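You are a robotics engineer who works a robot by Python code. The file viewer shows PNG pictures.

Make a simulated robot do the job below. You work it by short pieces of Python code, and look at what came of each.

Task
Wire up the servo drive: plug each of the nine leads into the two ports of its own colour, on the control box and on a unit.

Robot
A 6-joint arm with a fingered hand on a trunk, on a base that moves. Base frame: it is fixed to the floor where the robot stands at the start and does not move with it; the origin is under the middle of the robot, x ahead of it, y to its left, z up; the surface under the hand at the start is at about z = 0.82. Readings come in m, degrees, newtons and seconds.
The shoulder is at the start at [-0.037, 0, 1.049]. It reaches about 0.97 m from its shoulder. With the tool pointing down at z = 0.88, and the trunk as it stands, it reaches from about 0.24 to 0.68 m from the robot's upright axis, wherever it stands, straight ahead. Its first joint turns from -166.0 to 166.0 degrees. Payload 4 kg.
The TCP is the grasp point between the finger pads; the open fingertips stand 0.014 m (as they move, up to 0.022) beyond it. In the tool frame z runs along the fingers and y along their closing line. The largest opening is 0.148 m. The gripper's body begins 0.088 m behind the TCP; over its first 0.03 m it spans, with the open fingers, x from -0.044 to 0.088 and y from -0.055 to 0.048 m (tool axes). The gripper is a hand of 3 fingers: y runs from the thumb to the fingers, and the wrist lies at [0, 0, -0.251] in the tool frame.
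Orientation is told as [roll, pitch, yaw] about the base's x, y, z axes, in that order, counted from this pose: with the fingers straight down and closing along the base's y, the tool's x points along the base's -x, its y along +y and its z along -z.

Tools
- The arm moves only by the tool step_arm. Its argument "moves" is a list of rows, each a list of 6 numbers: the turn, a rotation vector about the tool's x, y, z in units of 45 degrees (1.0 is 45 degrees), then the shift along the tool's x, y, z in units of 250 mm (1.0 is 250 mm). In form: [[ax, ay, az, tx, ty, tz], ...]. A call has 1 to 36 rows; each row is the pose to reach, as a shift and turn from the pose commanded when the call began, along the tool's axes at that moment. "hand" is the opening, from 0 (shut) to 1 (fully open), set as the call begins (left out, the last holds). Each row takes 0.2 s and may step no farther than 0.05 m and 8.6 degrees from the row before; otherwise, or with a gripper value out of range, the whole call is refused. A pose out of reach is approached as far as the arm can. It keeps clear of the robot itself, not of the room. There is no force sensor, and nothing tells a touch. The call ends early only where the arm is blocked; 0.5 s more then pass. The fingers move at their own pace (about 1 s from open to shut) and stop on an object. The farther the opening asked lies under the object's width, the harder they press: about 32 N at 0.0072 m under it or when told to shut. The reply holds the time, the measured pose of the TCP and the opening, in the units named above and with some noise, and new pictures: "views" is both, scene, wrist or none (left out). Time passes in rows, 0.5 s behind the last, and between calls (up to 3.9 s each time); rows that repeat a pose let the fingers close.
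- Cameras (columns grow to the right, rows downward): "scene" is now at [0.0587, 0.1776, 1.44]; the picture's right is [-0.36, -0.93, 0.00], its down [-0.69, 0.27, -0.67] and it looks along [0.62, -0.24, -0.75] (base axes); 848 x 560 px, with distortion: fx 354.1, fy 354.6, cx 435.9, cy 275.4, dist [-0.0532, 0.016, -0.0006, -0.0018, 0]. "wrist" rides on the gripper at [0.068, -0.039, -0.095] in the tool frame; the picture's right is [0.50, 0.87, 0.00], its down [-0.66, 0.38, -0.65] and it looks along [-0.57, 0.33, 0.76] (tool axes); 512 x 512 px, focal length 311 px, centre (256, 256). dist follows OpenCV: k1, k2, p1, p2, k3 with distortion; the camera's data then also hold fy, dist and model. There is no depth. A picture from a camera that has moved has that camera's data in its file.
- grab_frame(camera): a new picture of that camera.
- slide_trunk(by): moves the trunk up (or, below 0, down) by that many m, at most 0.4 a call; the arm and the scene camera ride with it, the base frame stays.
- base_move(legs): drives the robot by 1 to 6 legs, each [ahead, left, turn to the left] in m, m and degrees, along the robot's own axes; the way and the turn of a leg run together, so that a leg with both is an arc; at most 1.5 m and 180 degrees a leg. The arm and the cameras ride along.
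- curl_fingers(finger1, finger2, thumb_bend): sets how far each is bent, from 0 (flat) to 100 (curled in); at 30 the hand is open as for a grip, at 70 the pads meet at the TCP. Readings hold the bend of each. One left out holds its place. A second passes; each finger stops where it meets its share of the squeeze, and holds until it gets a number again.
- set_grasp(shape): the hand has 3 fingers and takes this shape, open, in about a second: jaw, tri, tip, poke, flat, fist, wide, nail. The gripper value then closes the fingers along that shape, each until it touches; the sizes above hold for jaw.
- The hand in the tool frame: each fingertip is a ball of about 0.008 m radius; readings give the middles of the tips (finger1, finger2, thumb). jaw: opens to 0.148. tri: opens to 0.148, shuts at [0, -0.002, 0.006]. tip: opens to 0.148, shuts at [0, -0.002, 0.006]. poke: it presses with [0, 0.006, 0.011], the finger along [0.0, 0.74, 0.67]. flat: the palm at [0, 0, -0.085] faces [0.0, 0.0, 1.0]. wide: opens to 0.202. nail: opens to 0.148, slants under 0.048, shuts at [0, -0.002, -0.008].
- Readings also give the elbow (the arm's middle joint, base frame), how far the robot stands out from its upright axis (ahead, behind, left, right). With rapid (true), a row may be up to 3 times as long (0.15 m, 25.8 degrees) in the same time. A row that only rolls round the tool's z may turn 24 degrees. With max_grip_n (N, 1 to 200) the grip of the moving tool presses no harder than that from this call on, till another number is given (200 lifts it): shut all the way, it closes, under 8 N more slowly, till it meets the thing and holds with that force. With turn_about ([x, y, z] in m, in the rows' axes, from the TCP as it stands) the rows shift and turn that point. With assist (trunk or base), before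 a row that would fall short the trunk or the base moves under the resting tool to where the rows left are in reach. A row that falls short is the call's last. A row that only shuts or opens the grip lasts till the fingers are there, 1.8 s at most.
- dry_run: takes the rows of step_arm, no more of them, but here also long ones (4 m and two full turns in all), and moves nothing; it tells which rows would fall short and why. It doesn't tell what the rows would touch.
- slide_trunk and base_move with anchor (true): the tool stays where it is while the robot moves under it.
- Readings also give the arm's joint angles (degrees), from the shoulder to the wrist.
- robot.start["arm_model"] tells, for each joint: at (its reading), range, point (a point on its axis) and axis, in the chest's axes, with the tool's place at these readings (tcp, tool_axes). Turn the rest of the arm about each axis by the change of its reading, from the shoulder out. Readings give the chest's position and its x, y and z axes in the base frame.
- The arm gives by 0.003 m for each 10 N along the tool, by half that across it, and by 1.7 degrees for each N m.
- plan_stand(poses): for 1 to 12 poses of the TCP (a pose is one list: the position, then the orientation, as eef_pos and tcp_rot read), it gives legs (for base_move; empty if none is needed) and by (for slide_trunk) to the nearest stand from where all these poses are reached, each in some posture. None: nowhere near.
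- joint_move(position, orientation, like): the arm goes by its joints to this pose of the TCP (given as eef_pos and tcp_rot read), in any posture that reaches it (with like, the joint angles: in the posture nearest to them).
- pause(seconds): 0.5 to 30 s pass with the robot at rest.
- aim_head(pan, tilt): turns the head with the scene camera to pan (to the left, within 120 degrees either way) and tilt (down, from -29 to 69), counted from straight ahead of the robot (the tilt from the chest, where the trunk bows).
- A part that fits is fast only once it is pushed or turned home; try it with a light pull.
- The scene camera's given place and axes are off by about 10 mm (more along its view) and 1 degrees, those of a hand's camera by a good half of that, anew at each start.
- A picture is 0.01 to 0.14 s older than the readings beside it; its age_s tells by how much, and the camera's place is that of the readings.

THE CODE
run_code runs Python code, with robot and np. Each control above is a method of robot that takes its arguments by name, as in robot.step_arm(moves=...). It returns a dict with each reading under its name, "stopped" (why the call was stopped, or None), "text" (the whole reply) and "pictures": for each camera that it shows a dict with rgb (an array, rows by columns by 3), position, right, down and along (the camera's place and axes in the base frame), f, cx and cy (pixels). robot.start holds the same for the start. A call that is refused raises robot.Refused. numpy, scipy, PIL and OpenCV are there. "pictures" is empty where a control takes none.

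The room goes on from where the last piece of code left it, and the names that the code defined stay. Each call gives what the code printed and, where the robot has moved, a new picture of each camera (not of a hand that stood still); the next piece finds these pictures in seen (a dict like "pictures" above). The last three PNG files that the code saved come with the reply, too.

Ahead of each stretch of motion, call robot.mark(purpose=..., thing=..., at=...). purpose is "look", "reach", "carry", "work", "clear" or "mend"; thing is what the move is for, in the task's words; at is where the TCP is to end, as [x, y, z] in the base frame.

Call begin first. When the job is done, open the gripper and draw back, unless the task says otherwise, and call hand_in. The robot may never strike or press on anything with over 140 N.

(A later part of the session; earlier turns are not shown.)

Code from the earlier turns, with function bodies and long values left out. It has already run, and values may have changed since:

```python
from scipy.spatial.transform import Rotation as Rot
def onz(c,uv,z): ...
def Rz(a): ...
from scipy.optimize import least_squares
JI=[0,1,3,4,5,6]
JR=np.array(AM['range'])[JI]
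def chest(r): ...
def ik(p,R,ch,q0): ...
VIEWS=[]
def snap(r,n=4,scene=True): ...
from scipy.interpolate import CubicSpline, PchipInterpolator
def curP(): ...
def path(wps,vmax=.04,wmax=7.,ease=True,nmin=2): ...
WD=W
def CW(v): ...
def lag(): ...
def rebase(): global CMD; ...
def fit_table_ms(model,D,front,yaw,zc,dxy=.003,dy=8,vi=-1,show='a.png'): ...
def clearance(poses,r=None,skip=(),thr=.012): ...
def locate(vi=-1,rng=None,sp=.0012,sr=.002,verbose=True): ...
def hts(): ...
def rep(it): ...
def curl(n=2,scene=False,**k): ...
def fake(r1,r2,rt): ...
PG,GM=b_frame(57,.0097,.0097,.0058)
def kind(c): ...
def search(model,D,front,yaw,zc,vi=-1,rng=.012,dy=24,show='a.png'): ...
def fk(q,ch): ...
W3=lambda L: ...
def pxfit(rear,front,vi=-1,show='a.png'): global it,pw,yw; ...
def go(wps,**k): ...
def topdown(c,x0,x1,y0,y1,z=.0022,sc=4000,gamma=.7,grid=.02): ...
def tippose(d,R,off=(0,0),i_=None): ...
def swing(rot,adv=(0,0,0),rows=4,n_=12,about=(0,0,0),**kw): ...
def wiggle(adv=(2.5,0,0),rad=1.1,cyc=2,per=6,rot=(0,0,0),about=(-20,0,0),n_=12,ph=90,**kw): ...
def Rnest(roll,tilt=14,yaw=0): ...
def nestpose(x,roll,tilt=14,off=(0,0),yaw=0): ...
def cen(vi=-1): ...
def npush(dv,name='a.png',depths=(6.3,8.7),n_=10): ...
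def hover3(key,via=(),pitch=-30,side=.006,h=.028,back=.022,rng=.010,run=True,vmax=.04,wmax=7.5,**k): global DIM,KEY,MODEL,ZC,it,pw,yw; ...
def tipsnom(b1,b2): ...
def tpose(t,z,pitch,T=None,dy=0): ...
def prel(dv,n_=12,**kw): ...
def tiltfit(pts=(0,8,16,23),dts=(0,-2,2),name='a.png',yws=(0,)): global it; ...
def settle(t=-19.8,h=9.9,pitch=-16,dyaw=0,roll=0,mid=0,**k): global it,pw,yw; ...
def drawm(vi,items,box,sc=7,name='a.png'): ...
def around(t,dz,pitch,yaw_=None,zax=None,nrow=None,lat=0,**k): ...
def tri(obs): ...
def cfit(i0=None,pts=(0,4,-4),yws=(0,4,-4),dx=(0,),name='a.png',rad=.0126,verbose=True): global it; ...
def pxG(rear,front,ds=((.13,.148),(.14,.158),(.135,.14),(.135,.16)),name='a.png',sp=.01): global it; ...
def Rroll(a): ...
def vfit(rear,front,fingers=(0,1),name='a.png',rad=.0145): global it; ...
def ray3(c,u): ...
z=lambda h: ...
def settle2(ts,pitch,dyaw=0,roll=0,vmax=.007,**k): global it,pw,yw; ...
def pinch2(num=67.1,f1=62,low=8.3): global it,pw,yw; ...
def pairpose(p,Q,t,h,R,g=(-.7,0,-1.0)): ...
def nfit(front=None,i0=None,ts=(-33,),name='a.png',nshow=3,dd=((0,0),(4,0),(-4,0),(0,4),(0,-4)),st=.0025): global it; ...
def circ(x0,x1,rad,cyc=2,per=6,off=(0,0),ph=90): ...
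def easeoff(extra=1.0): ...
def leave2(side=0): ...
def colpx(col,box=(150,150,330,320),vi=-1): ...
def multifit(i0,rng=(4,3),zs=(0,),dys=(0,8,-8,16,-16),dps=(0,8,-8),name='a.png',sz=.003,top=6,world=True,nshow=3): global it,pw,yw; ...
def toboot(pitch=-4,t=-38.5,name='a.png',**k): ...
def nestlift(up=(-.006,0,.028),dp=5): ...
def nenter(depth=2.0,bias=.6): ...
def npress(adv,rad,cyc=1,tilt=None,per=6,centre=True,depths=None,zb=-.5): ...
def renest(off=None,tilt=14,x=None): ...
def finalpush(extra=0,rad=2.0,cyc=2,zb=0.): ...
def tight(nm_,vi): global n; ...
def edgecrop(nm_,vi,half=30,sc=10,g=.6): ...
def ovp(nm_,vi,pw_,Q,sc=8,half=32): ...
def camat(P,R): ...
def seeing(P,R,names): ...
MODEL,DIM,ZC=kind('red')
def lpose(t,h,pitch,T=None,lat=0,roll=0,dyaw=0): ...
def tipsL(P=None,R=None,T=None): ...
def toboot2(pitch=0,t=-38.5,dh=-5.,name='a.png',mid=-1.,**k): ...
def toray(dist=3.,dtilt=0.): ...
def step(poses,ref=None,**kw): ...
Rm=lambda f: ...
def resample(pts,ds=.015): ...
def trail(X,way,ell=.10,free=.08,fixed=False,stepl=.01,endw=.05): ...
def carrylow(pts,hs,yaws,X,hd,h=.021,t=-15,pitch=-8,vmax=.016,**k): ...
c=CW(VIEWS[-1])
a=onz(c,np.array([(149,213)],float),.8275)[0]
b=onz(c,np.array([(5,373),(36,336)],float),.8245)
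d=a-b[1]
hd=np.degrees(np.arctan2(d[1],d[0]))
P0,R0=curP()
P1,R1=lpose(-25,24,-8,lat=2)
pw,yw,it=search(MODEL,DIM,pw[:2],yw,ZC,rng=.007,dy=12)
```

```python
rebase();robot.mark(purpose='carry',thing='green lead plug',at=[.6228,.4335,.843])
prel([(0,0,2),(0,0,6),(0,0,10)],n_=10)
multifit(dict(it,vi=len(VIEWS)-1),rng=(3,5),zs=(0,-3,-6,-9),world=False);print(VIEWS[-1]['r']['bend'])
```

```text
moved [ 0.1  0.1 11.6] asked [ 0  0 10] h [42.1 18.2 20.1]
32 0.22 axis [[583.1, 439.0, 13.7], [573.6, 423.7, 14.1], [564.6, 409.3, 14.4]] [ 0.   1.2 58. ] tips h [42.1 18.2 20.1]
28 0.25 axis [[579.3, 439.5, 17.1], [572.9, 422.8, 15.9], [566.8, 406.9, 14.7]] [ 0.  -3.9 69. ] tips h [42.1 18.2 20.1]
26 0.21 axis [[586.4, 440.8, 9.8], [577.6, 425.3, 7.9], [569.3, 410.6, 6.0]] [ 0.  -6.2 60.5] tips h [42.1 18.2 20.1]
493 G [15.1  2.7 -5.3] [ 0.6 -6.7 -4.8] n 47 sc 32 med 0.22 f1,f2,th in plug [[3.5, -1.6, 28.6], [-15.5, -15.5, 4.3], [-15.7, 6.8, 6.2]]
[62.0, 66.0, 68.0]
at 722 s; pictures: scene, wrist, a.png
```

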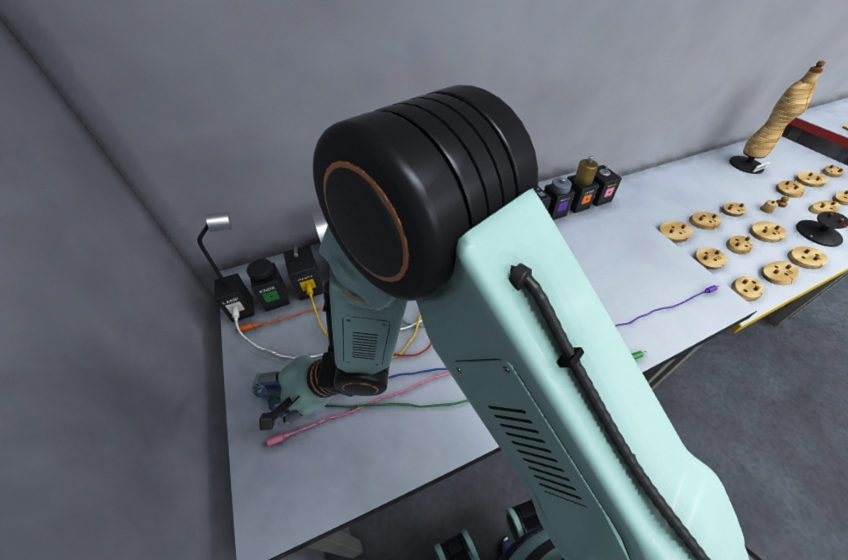

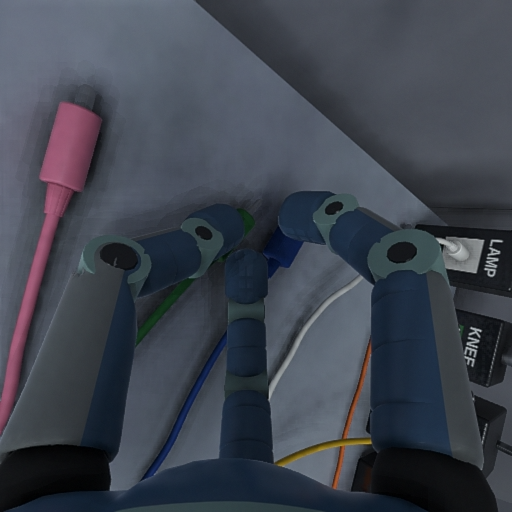

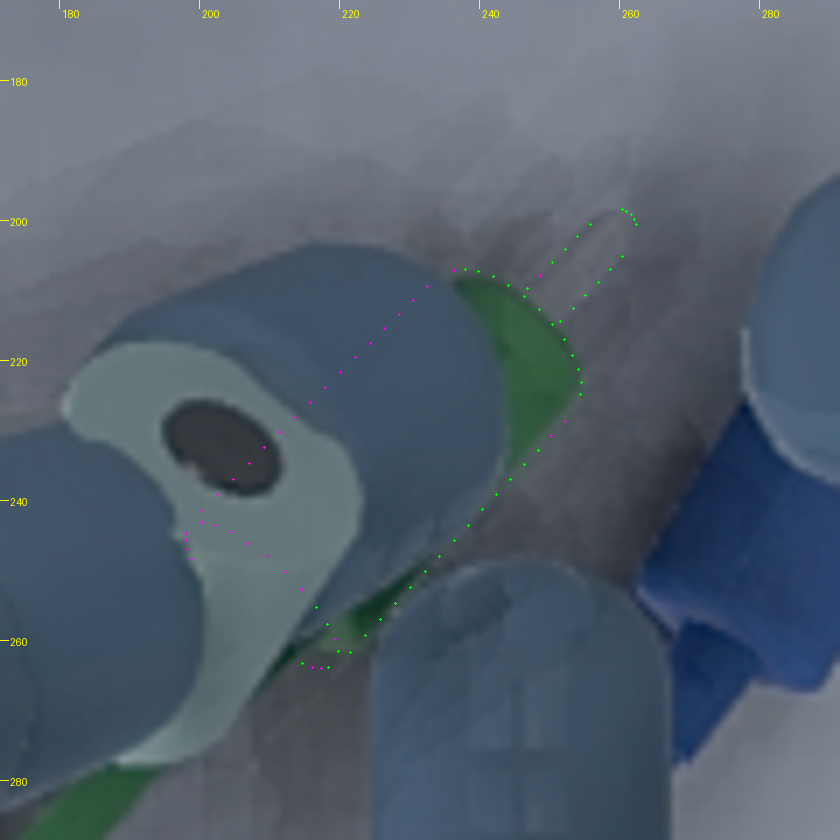

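```python
pw,yw,it=search(MODEL,DIM,np.array([.588,.440]),60,ZC,rng=.005,dy=8)
def Rdown(hd): 
    x=Rz(hd)[:,0];z=np.array([0,0,-1.]);return np.c_[x,np.cross(z,x),z]
def npose(h,t=-13.2,lat=-5.0,hd=None,front=None):
    """TCP h mm over the table; the plug's axis at tool y=lat"""
    R=Rdown(yw if hd is None else hd);f=pw if front is None else front
    tcp=np.r_[f[:2],WD['zt']]+R[:,0]*t/1000-R[:,1]*lat/1000+[0,0,h/1000];return tcp+R@PG,R
def solsq(P,R,ch):
    out=[]
    for j4 in (-150,-90,0,90,150):
      for j5 in (-40,40):
        for j6 in (-120,0,120):
            q,e=ik(P-R@PG,R,ch,np.array([0,25,110,j4,j5,j6],float))
            if e<.0005 and not any(np.abs(q-o).max()<3 for o in out): out.append(q)
    return out
def jpath(qs,ch=None,wmax=7.5,vmax=.035,jmax=14):
    """rows along a smooth joint-space curve through qs (the present posture first)"""
    r=VIEWS[-1]['r'];ch=ch or chest(r);q0=np.array(r['joint angles'])[JI];P0,R0=curP();q0=ik(P0-R0@PG,R0,ch,q0)[0];qs=np.array([q0]+list(qs))
    t=np.r_[0,np.cumsum(np.abs(np.diff(qs,axis=0)/[1,1,1,3,2,3]).max(1)+1e-3)];f=PchipInterpolator(t,qs);tt=np.linspace(0,t[-1],300);Q=f(tt);F=[fk(q,ch) for q in Q]
    Ps=np.array([a+B@PG for a,B in F]);Rs=Rot.from_matrix([B for a,B in F])
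    c=np.r_[0,np.cumsum(np.max([np.linalg.norm(np.diff(Ps,axis=0),axis=1)/vmax,np.degrees((Rs[1:]*Rs[:-1].inv()).magnitude())/wmax,np.abs(np.diff(Q,axis=0)).max(1)/jmax],0)+1e-9)];L=c[-1]
    N=int(np.ceil(L+2));k=np.arange(N)+.5;w=np.minimum(1,np.minimum(k/2.2,(N-k)/2.6))
    while L*w.max()/w.sum()>1.0: N+=1;k=np.arange(N)+.5;w=np.minimum(1,np.minimum(k/2.2,(N-k)/2.6))
    Q=f(np.clip(np.interp(np.cumsum(w)/w.sum()*L,c,tt),0,t[-1]));return [(a+B@PG,B) for a,B in (fk(q,ch) for q in Q)],Q
ch=chest(VIEWS[-1]['r']);P1,R1=npose(60);S=solsq(P1,R1,ch);print(np.round(S),VIEWS[-1]['r']['joint angles'])
ps,Q=jpath([S[0]]);print(Q.round(0));print(np.array([p for p,_ in ps]).round(3));clearance(ps,thr=.03)
```

```text
found [0.5891 0.4407 0.8275] 59.5 off guess [1.1 0.7] -0.5 scores [35, 28, 34, 25, 25] med 0.24
[[-38.  37.  89.  -8.  47.  73.]] [-25.9, 35.4, 0.0, 124.6, -43.0, -37.4, 67.0]
[[-26.  35. 124. -42. -35.  67.]
 [-27.  36. 121. -40. -29.  68.]
 [-28.  36. 117. -36. -20.  69.]
 [-30.  36. 113. -32. -10.  69.]
 [-31.  36. 109. -28.  -0.  70.]
 [-33.  36. 105. -23.  10.  71.]
 [-34.  37. 101. -19.  20.  71.]
 [-36.  37.  96. -15.  30.  72.]
 [-37.  37.  92. -11.  39.  73.]
 [-38.  37.  90.  -8.  45.  73.]
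 [-38.  37.  89.  -8.  47.  73.]]
[[0.584 0.424 0.839]
 [0.599 0.42  0.833]
 [0.617 0.413 0.826]
 [0.63  0.408 0.823]
 [0.637 0.404 0.823]
 [0.637 0.402 0.828]
 [0.63  0.404 0.835]
 [0.617 0.409 0.846]
 [0.6   0.416 0.861]
 [0.587 0.422 0.871]
 [0.582 0.424 0.875]]
clearance mm: {'wall': (23.2, 'cam', 10), 'table': (-7.4, 'f2tip', 3)}
at 722 s; pictures: a.png
```

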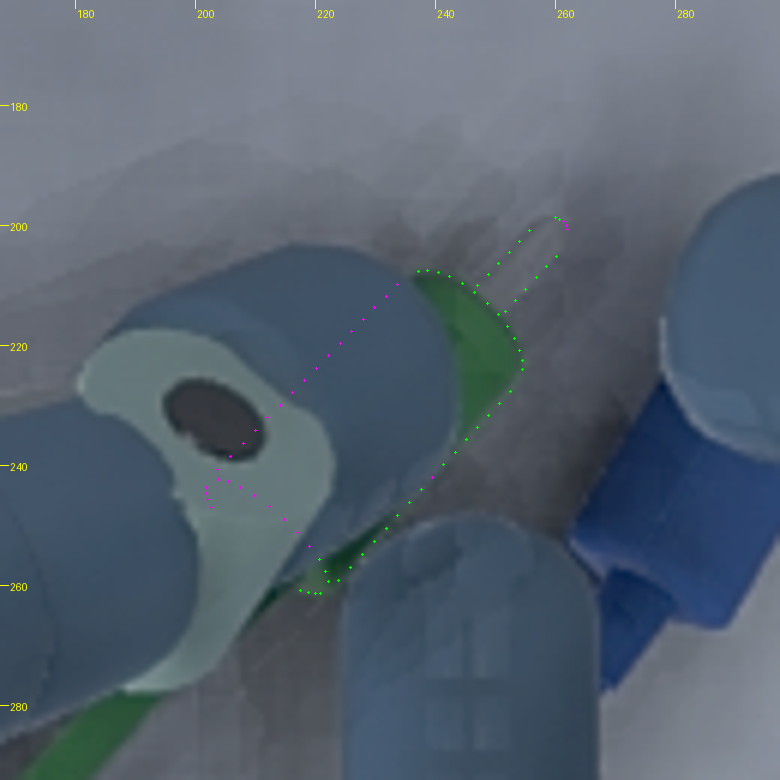

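```python
def wpath(pts,q1,fr=None,wmax=7.5,vmax=.035,jmax=14):
    """pinch point through pts while the wrist's joints go evenly to those of q1 (fr: their share at each point)"""
    r=VIEWS[-1]['r'];ch=chest(r);P0,R0=curP();q0=ik(P0-R0@PG,R0,ch,np.array(r['joint angles'])[JI])[0];Ps=np.array([P0]+list(pts))
    fr=np.r_[0,fr if fr is not None else np.linspace(0,1,len(Ps))[1:]];t=np.r_[0,np.cumsum(np.maximum(np.linalg.norm(np.diff(Ps,axis=0),axis=1)/vmax,np.diff(fr)*np.abs(q1-q0)[3:].max()/jmax*1.5))]
    f=PchipInterpolator(t,np.c_[Ps,fr]);q=q0.copy()
    def solve(x,q):
        w=q0[3:]+(q1[3:]-q0[3:])*x[3]
        def e(a): p,B=fk(np.r_[a,w],ch);return p+B@PG-x[:3]
        return np.r_[least_squares(e,q[:3],x_scale=50).x,w]
    tt=np.linspace(0,t[-1],60);Q=[]
    for x in f(tt): q=solve(x,q);Q.append(q)
    Q=np.array(Q);F=[fk(q,ch) for q in Q];Pp=np.array([a+B@PG for a,B in F]);Rs=Rot.from_matrix([B for a,B in F])
    c=np.r_[0,np.cumsum(np.max([np.linalg.norm(np.diff(Pp,axis=0),axis=1)/vmax,np.degrees((Rs[1:]*Rs[:-1].inv()).magnitude())/wmax,np.abs(np.diff(Q,axis=0)).max(1)/jmax],0)+1e-9)];L=c[-1]
    N=int(np.ceil(L+2));k=np.arange(N)+.5;w=np.minimum(1,np.minimum(k/2.2,(N-k)/2.6))
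    while L*w.max()/w.sum()>1.0: N+=1;k=np.arange(N)+.5;w=np.minimum(1,np.minimum(k/2.2,(N-k)/2.6))
    q=q0.copy();Q=[]
    for x in f(np.clip(np.interp(np.cumsum(w)/w.sum()*L,c,tt),0,t[-1])): q=solve(x,q);Q.append(q)
    Q=np.array(Q);print(N,'rows; q min',Q.min(0).round(0),'max',Q.max(0).round(0));assert np.all(Q>=JR[:,0]-.5) and np.all(Q<=JR[:,1]+.5),'joint limit'
    return [(a+B@PG,B) for a,B in (fk(q,ch) for q in Q)],Q
def runrows(ps,n_=10,**kw):
    rebase();r=step(ps,**kw);snap(r,n_,False);locate(verbose=False);P,R=curP()
    print('miss',((P-ps[-1][0])*1000).round(1),Rot.from_matrix(R@ps[-1][1].T).as_rotvec(degrees=True).round(1),r['joint angles'],r['shape'],r['bend'],r['finger_gap'],(np.array(r['fingertips'])*1000).tolist())
P1,R1=npose(55);q1=solsq(P1,R1,ch)[0];P0=curP()[0]
ps,Q=wpath([P0+[0,0,.012],P1],q1,fr=[.15,1]);o=clearance(ps,thr=.03);clearance(ps[-1:],r=fake(82,82,82),thr=.04)
robot.mark(purpose='mend',thing='green lead plug',at=[float(x) for x in npose(14)[0]])
runrows(ps,n_=2)
```

```text
11 rows; q min [-39.  29.  89. -42. -35.  67.] max [-27.  38. 125.  -8.  47.  74.]
clearance mm: {'wall': (23.2, 'cam', 10), 'table': (13.0, 'f2tip', 0)}
clearance mm: {'wall': (23.2, 'cam', 0)}
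miss [ 0.9 -0.3  0.7] [-0.1 -0.  -0.5] [-38.5, 37.7, 0.0, 88.9, -7.8, 46.8, 74.1] fingers [62.0, 67.0, 68.0] 0.0158 [[20.400000000000002, 10.9, 5.7], [-12.200000000000001, 7.1000000000000005, 6.1000000000000005], [0.2, -12.3, 5.8]]
at 725 s; pictures: scene, wrist
```

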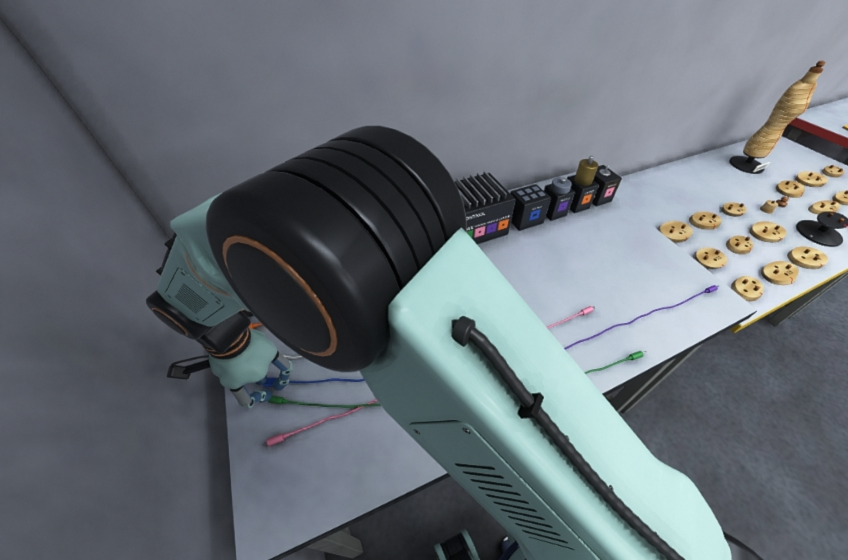

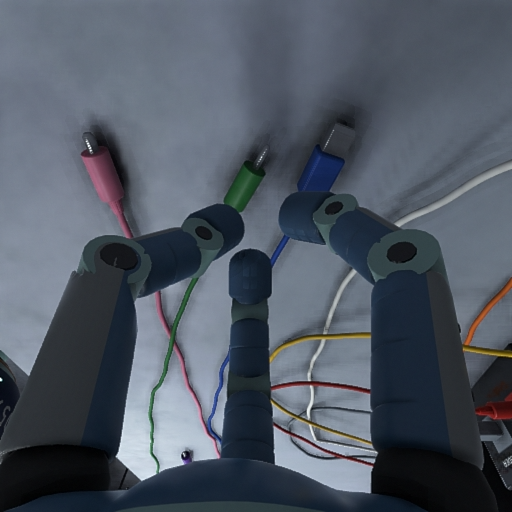

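```python
pw,yw,it=search(MODEL,DIM,pw[:2],yw,ZC,rng=.005,dy=8,show=None)
r=robot.set_grasp(shape='nail');snap(r,1,False);rebase()
P0,R0=curP();P1,R1=npose(30)
runrows(path([(P1,R1)],vmax=.006),hand=.19)
pw,yw,it=search(MODEL,DIM,pw[:2],yw,ZC,rng=.005,dy=8);print(tipsL())
```

```text
found [0.5902 0.44   0.8275] 60.3 off guess [ 1.1 -0.7] 0.8 scores [60, 60, 59, 60, 30] med 0.21
miss [ 0.2 -1.2 -0.2] [-0.2 -0.1 -0.1] [-38.2, 40.1, 0.0, 89.2, -8.1, 44.1, 73.2] nail [66.0, 67.0, 48.0] 0.0438 [[20.5, 12.0, -8.6], [-19.900000000000002, 11.5, -7.8], [0.1, -29.4, -7.4]]
found [0.5903 0.4403 0.8274] 60.6 off guess [0.1 0.2] 0.3 scores [59, 59, 59, 59, 59] med 0.32
[[  5.9 -17.8  38.4]
 [-34.5 -17.   37.7]
 [-14.2  23.8  37.2]]
at 728 s; pictures: scene, wrist, a.png
```

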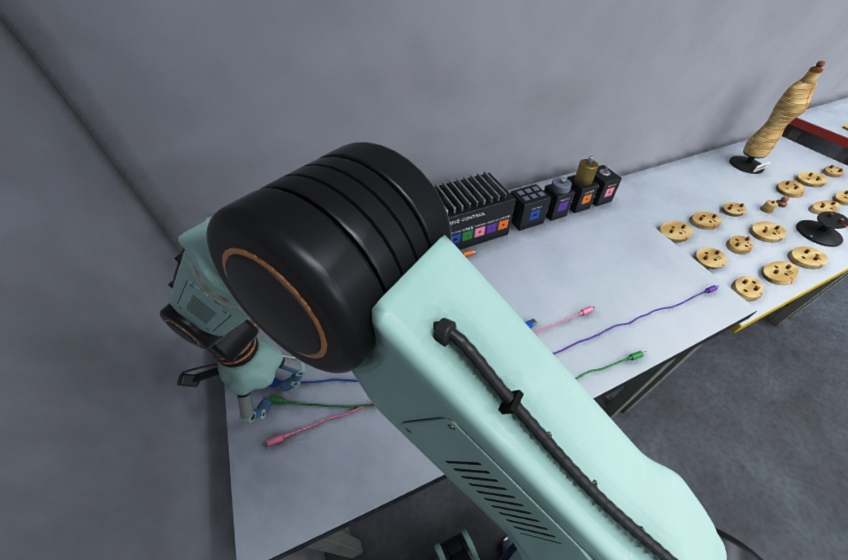

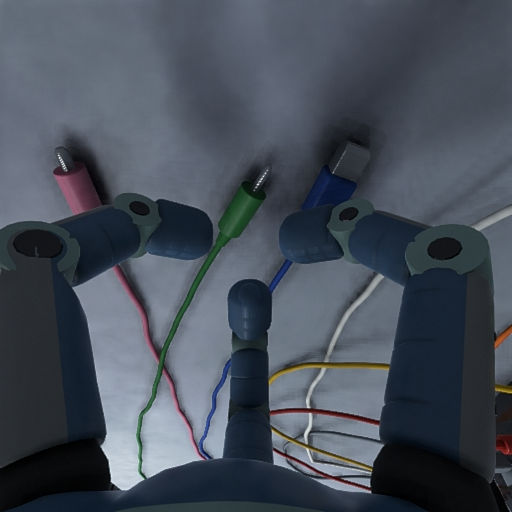

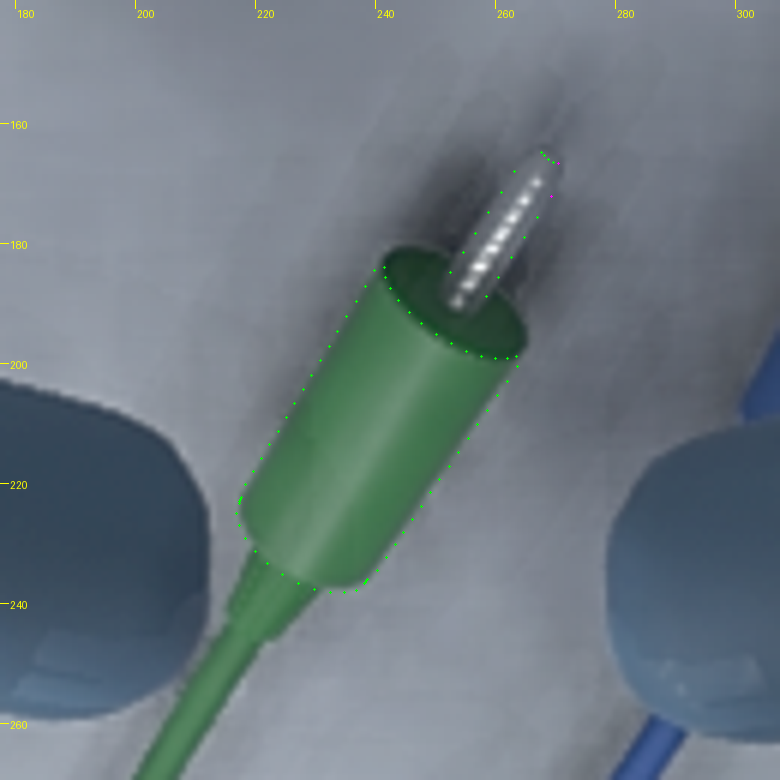

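```python
curl(finger1=67.4,finger2=67.4,thumb_bend=58.5)
print(VIEWS[-1]['r']['fingertips']);rebase()
robot.mark(purpose='reach',thing='green lead plug',at=[float(x) for x in npose(14,lat=-10.5)[0]])
runrows(path([npose(21,lat=-10.5),npose(16,lat=-10.5)],vmax=.005),max_grip_n=5)
pw,yw,it=fit_table_ms(MODEL,DIM,pw[:2],yw,ZC,dxy=.0015,dy=4);print(tipsL())
```

```text
locate 497 {} [0. 0. 0.] [0. 0. 0.] None
bend [68.0, 68.0, 58.0] tips [[8.6, 0.3, 15.0], [-1.2, -10.7, -0.5], [-8.5, 17.9, -1.6]] lag [ 0.1 -1.2 -0.2]
[[0.0109, 0.0059, 0.0048], [-0.0105, 0.0063, 0.0051], [-0.0004, -0.0209, -0.0005]]
miss [-0.3  0.8 -0.4] [-0.2 -0.1  0.1] [-37.7, 41.9, 0.0, 88.3, -8.2, 43.1, 72.3] fingers [67.0, 67.0, 59.0] 0.0232 [[11.700000000000001, 6.6, 6.4], [-10.9, 6.7, 6.3], [0.5, -29.7, 5.1000000000000005]]
on table [0.59   0.4408 0.8274] 61.0 scores [50, 38, 50, 50, 50, 50, 50] sd [0.12 0.07] 0.2
[[ -1.4 -16.9   9.2]
 [-24.  -16.9   9.3]
 [-12.4  19.4  10.4]]
at 731 s; pictures: scene, wrist, a.png
```

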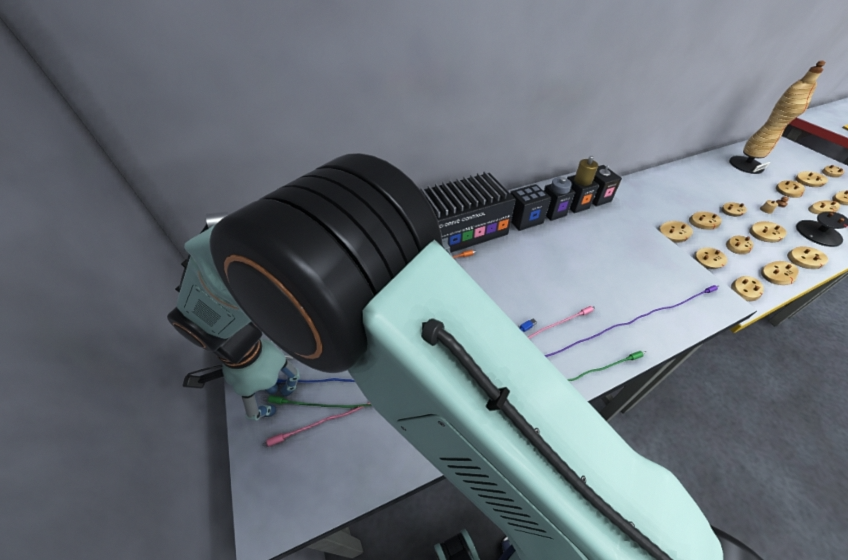

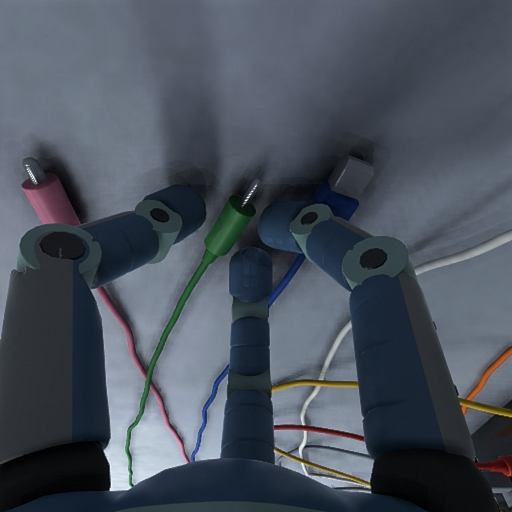

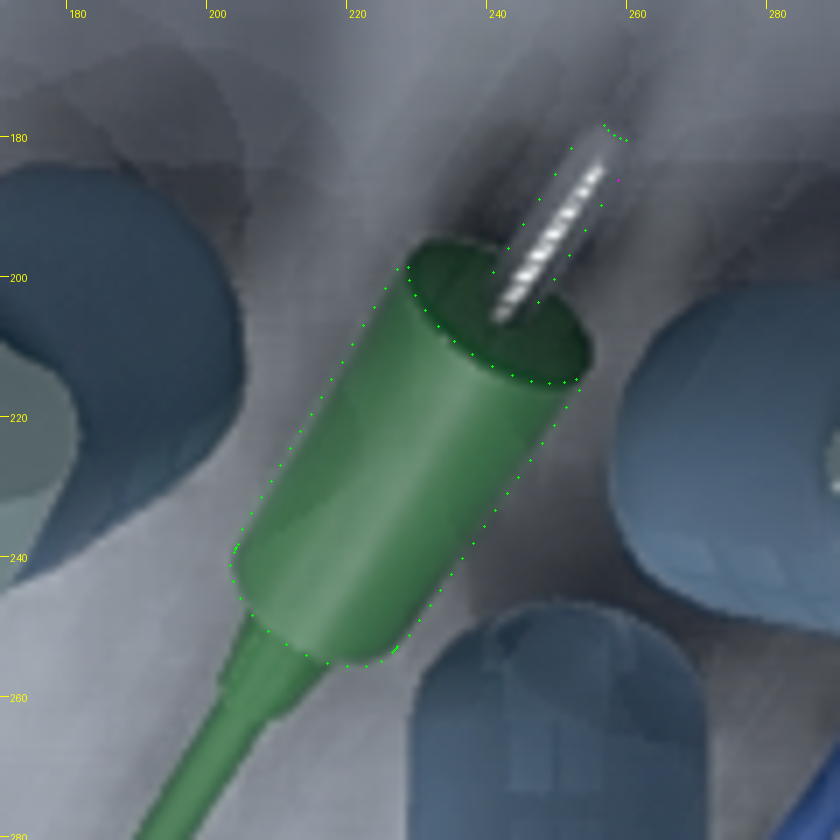

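```python
rebase();prel([(-.2,1,-.8),(-.5,2.2,-1.8)],n_=1)
curl(finger1=68.3,finger2=68.3,thumb_bend=67,n=10)
pw,yw,it=fit_table_ms(MODEL,DIM,pw[:2],yw,ZC,dxy=.0015,dy=4);print(tipsL(),VIEWS[-1]['r']['fingertips'])
```

```text
moved [-0.9  2.7 -2.6] asked [-0.5  2.2 -1.8] h [6.6 6.7 7.8]
locate 500 {} [0. 0. 0.] [0. 0. 0.] None
bend [68.0, 68.0, 61.0] tips [[9.4, 0.1, 13.8], [-0.0, -9.7, -1.0], [-3.3, 24.6, -9.7]] lag [-0.2 -0.3  1.5]
on table [0.59   0.4405 0.8275] 61.4 scores [47, 47, 47, 47, 47, 47, 47] sd [0.12 0.07] 0.2
[[ -3.5 -13.8   9.1]
 [-23.6 -13.4   9. ]
 [-13.9  20.8   7.2]] [[0.0103, 0.0058, 0.0062], [-0.0098, 0.0056, 0.0063], [-0.0005, -0.0287, 0.0083]]
at 733 s; pictures: scene, wrist, a.png
```

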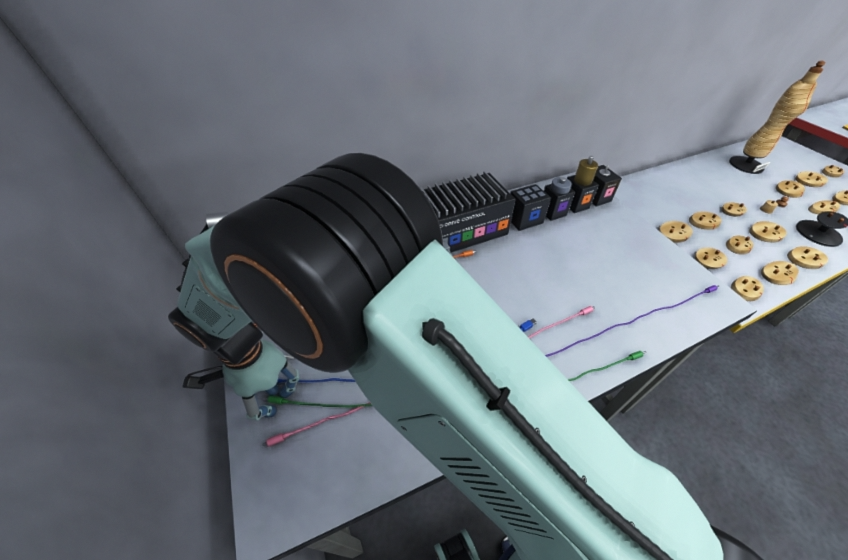

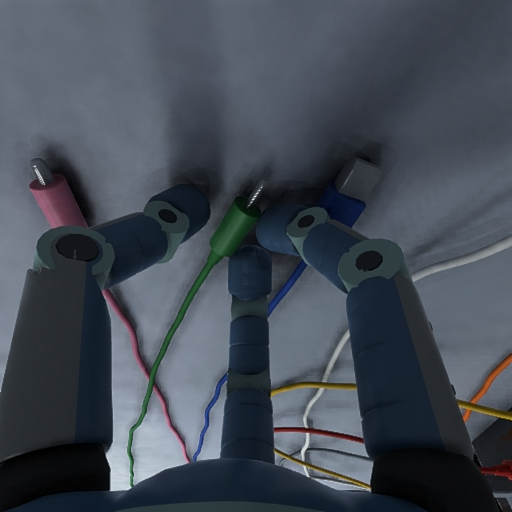

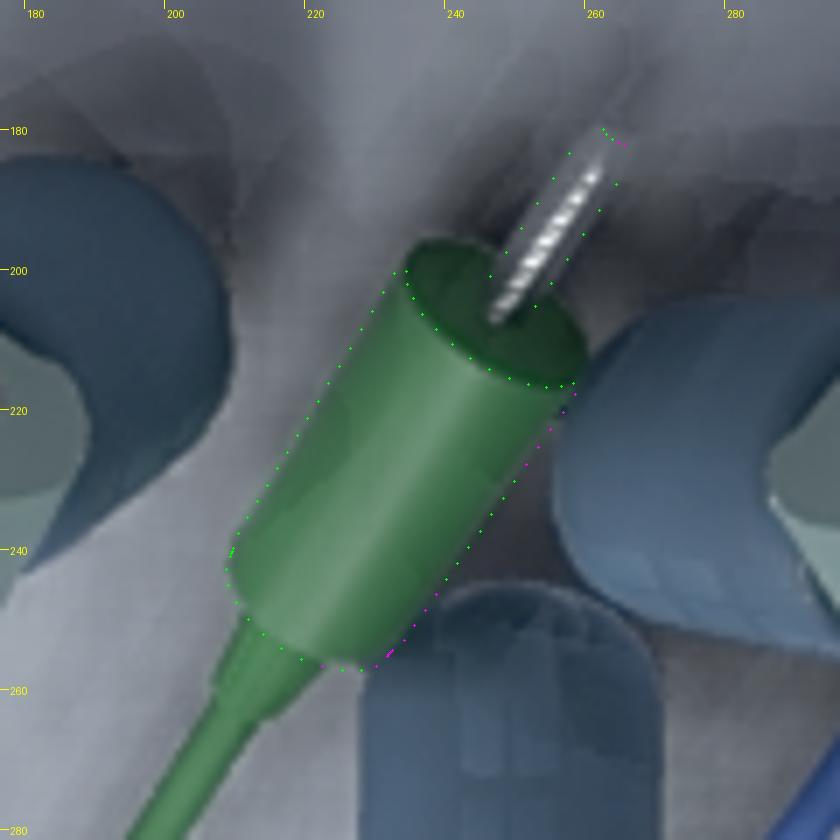

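```python
prel([(0,0,1),(0,0,2),(0,0,2),(0,0,2)],n_=10)
pw,yw,it=fit_table_ms(MODEL,DIM,pw[:2],yw,ZC,dxy=.0015,dy=4);print(tipsL(),VIEWS[-1]['r']['fingertips'],VIEWS[-1]['r']['bend'],lag())
```

```text
moved [ 1.2 -1.4  0.9] asked [0 0 2] h [10.   9.9  6.3]
on table [0.5914 0.4411 0.8275] 61.6 scores [47, 47, 22, 47, 33, 47, 47] sd [0.12 0.07] 0.2
[[ -3.5 -14.2  10. ]
 [-23.6 -13.7   9.9]
 [-13.4  17.2   6.3]] [[0.0103, 0.0058, 0.0062], [-0.0098, 0.0056, 0.0063], [-0.0001, -0.0254, 0.01]] [68.0, 68.0, 63.0] [ 1.6 -0.   0.4]
at 735 s; pictures: scene, wrist, a.png
```

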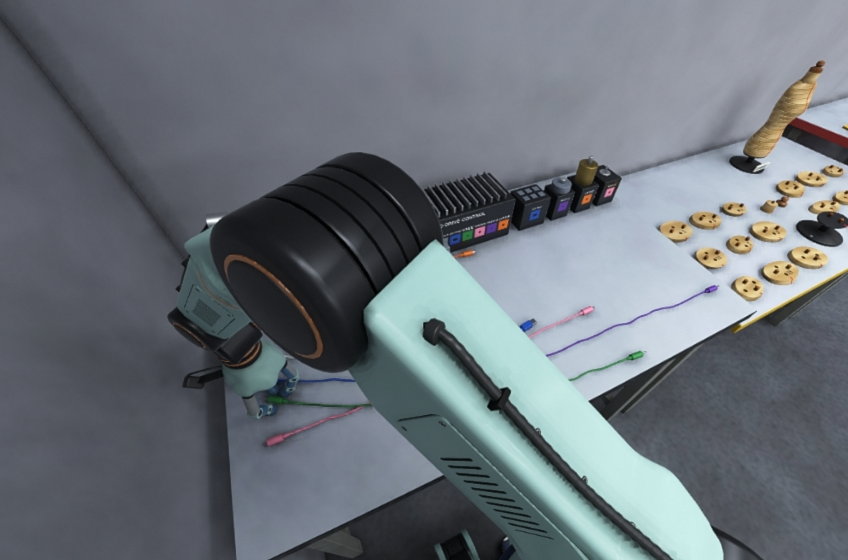

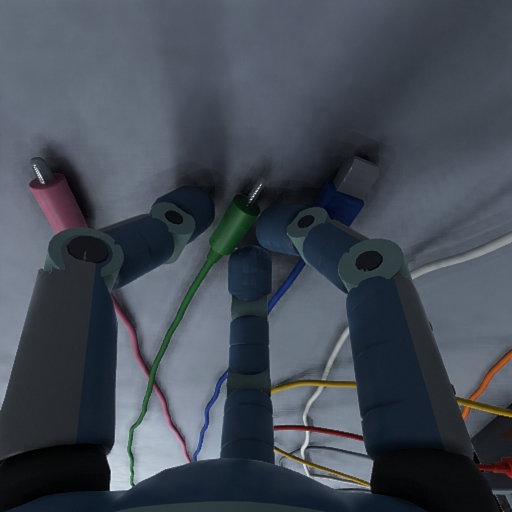

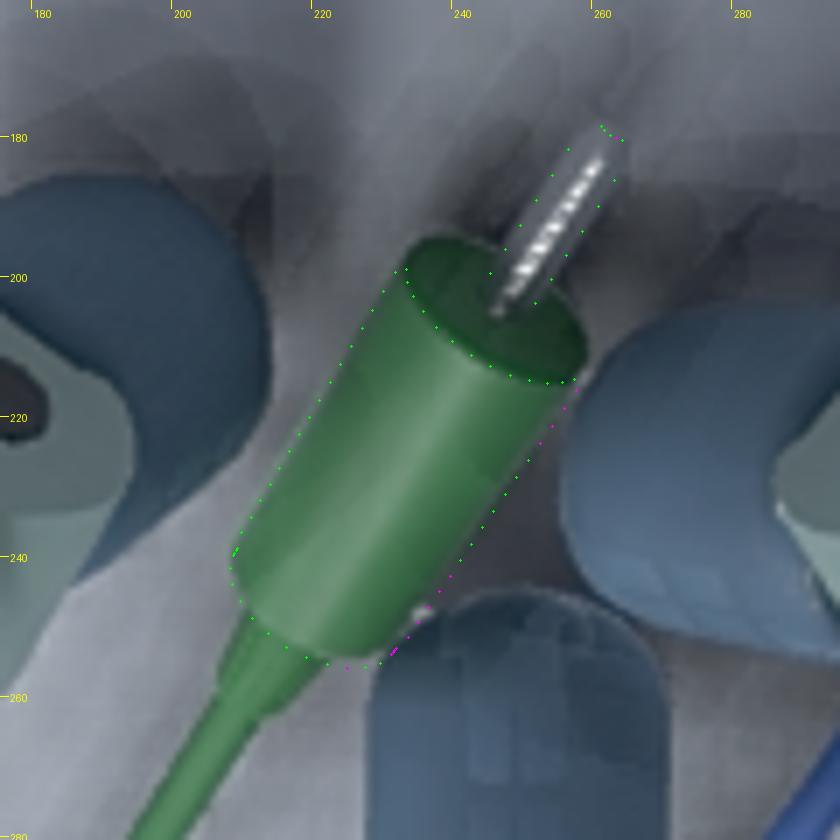

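```python
curl(thumb_bend=61.5);print(tipsL(),VIEWS[-1]['r']['fingertips'])
h=hts();rebase();prel([(0,0,(7.7-h.mean())/2),(0,0,7.7-h.mean())],n_=1)
curl(thumb_bend=65.2,n=10)
pw,yw,it=fit_table_ms(MODEL,DIM,pw[:2],yw,ZC,dxy=.0015,dy=4);print(tipsL(),VIEWS[-1]['r']['fingertips'],VIEWS[-1]['r']['bend'],lag())
```

```text
locate 502 {} [0. 0. 0.] [0. 0. 0.] None
bend [68.0, 68.0, 62.0] tips [[9.4, 0.1, 13.8], [-0.0, -9.7, -1.0], [-2.6, 25.6, -9.9]] lag [1.4 0.1 0.7]
[[ -3.5 -14.   10.3]
 [-23.6 -13.4  10.2]
 [-13.   21.4   7.6]] [[0.0103, 0.0058, 0.0062], [-0.0098, 0.0056, 0.0063], [0.0002, -0.0294, 0.009]]
moved [-0.3  1.5 -1.4] asked [ 0.   0.  -1.7] h [8.8 8.7 7.1]
locate 504 {} [0. 0. 0.] [0. 0. 0.] None
bend [68.0, 68.0, 63.0] tips [[9.4, 0.1, 13.8], [-0.0, -9.7, -1.0], [-2.6, 22.1, -8.2]] lag [-2.4 -1.2  1.1]
on table [0.59   0.4392 0.8275] 61.4 scores [45, 31, 45, 31, 45, 45, 45] sd [0.12 0.07] 0.2
[[ -3.4 -12.9   9.7]
 [-23.5 -12.5   9.6]
 [-13.6  18.7   8. ]] [[0.0103, 0.0058, 0.0062], [-0.0098, 0.0056, 0.0063], [-0.0003, -0.0257, 0.0081]] [68.0, 68.0, 63.0] [-2.4 -1.2  1.1]
at 738 s; pictures: scene, wrist, a.png
```

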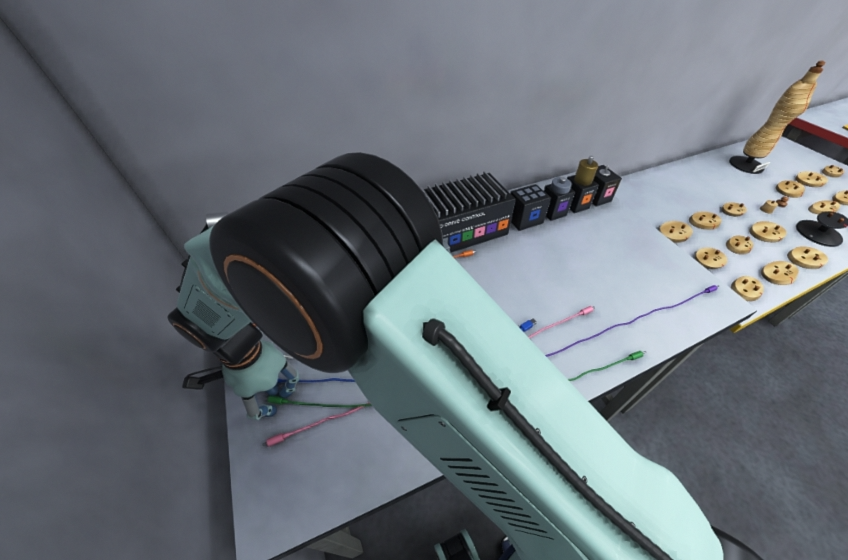

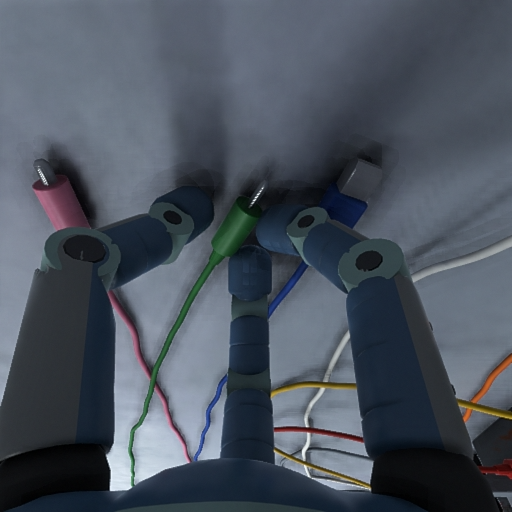

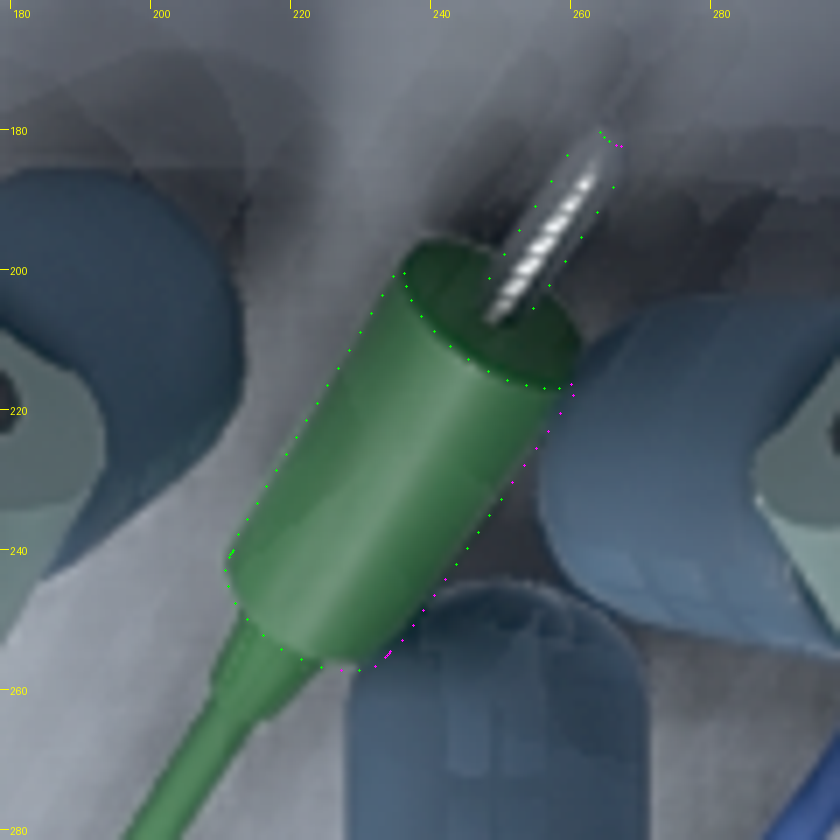

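```python
rebase();prel([(0,-.3,2),(0,-.6,4)],n_=1);print(VIEWS[-1]['r']['fingertips'],VIEWS[-1]['r']['bend'])
curl(thumb_bend=61,n=8);print(tipsL(),VIEWS[-1]['r']['fingertips'])
```

```text
moved [1.  0.5 1.8] asked [ 0.  -0.6  4. ] h [11.6 11.5 10.5]
[[0.0103, 0.0058, 0.0062], [-0.0098, 0.0056, 0.0063], [-0.0002, -0.0249, 0.0074]] [68.0, 68.0, 63.0]
locate 506 {} [0. 0. 0.] [0. 0. 0.] None
bend [68.0, 68.0, 61.0] tips [[9.4, 0.1, 13.8], [-0.0, -9.7, -1.0], [-3.9, 21.6, -5.9]] lag [-0.3  1.5 -2. ]
[[ -2.3 -12.5  11.7]
 [-22.4 -12.   11.6]
 [-11.7  18.1  12.3]] [[0.0103, 0.0058, 0.0062], [-0.0098, 0.0056, 0.0063], [0.0005, -0.0247, 0.0057]]
at 739 s; pictures: scene, wrist
```

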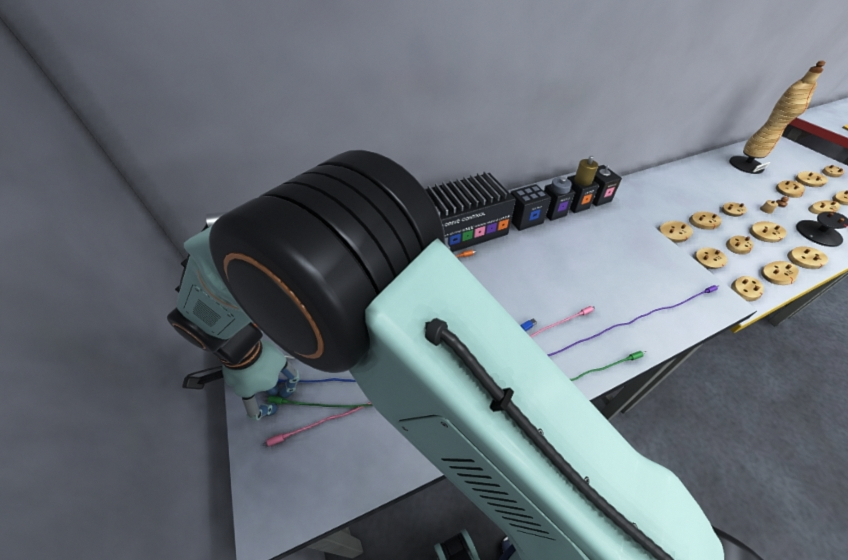

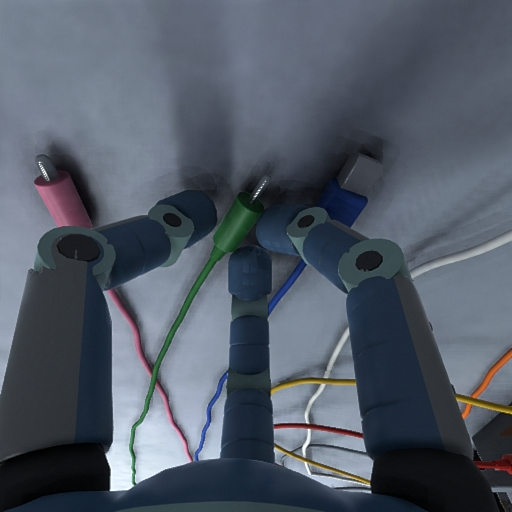

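```python
rebase();prel([(-.4,-.3,-1.6),(-.9,-.5,-3.2)],n_=1)
curl(thumb_bend=66,n=8)
pw,yw,it=fit_table_ms(MODEL,DIM,pw[:2],yw,ZC,dxy=.0015,dy=4);print(tipsL(),VIEWS[-1]['r']['fingertips'],VIEWS[-1]['r']['bend'],lag())
```

```text
moved [-1.3 -1.1 -2.7] asked [-0.9 -0.5 -3.2] h [9.  8.9 9.6]
locate 508 {} [0. 0. 0.] [0. 0. 0.] None
bend [68.0, 68.0, 65.0] tips [[9.4, 0.1, 13.8], [-0.0, -9.7, -1.0], [-1.0, 17.9, -6.3]] lag [-0.4  0.5  0. ]
on table [0.5905 0.4411 0.8275] 59.6 scores [34, 32, 18, 38, 25, 34, 25] sd [0.12 0.07] 0.3
[[ -4.5 -13.    8.5]
 [-24.6 -13.2   8.4]
 [-15.6  13.5   6.4]] [[0.0103, 0.0058, 0.0062], [-0.0098, 0.0056, 0.0063], [-0.0003, -0.0209, 0.0084]] [68.0, 68.0, 65.0] [-0.4  0.5  0. ]
at 741 s; pictures: scene, wrist, a.png
```

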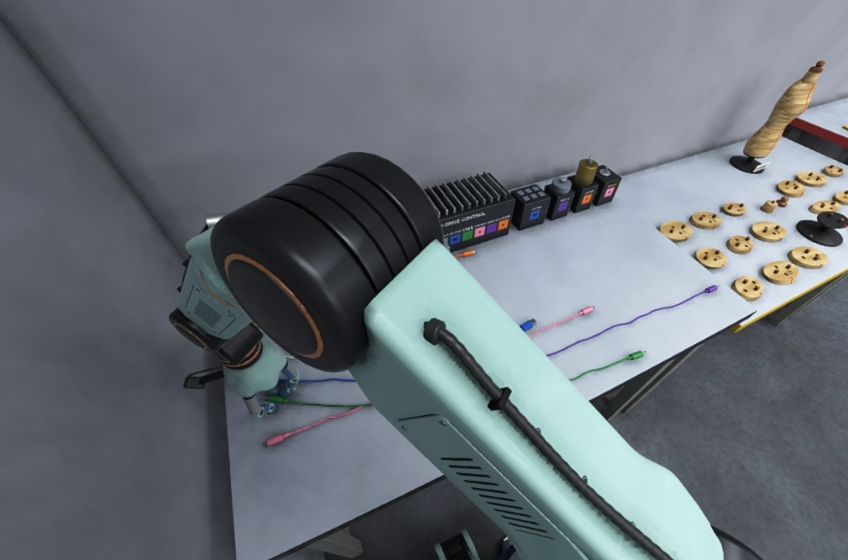

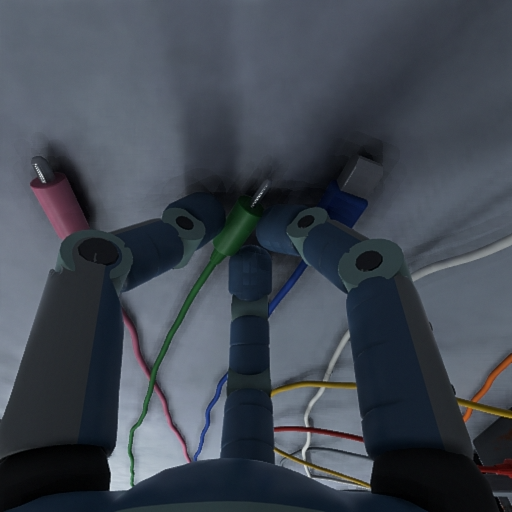

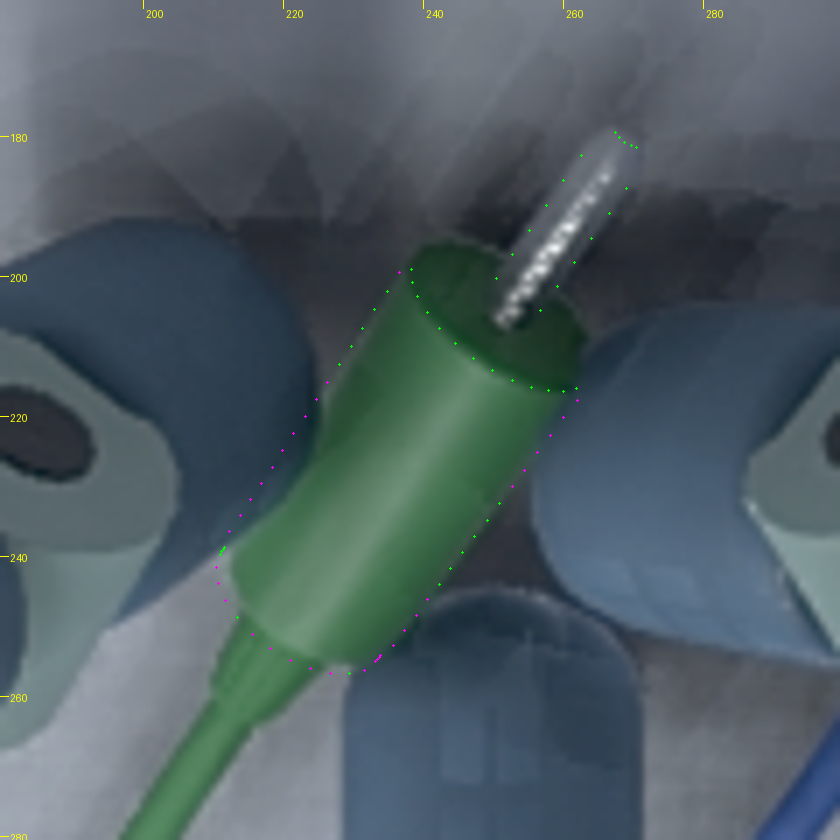

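```python
itT=it;rebase();robot.mark(purpose='carry',thing='green lead plug',at=[.6228,.4335,.843])
prel([(0,0,3),(0,0,9),(0,0,16)],n_=10)
multifit(dict(it,vi=len(VIEWS)-1),rng=(2,2),zs=(0,-2),world=False,dys=(0,4,-4),dps=(0,5,-5));print(VIEWS[-1]['r']['bend'],VIEWS[-1]['r']['fingertips'])
```

```text
moved [ 1.5 -1.6 16.1] asked [ 0  0 16] h [24.6 24.5 22.7]
36 0.19 axis [[593.3, 442.9, 23.9], [584.6, 427.1, 22.9], [576.4, 412.3, 21.9]] [ 0.  -3.2 61. ] tips h [24.6 24.5 22.7]
36 0.15 axis [[593.3, 442.5, 23.4], [584.5, 426.8, 22.5], [576.3, 412.0, 21.7]] [-0.2 -2.8 60.9] tips h [24.6 24.5 22.7]
34 0.19 axis [[593.0, 441.2, 22.0], [583.9, 425.7, 22.9], [575.2, 411.1, 23.8]] [-0.2  2.8 59.3] tips h [24.6 24.5 22.7]
509 G [ 9.4 14.5 12.4] [-40.2 -48.9  50.1] n 45 sc 36 med 0.19 f1,f2,th in plug [[-6.2, -13.0, 1.1], [-26.3, -12.6, 2.1], [-16.8, 12.3, -0.2]]
[68.0, 68.0, 66.0] [[0.0103, 0.0058, 0.0062], [-0.0098, 0.0056, 0.0063], [-0.0003, -0.0195, 0.0082]]
at 742 s; pictures: scene, wrist, a.png
```

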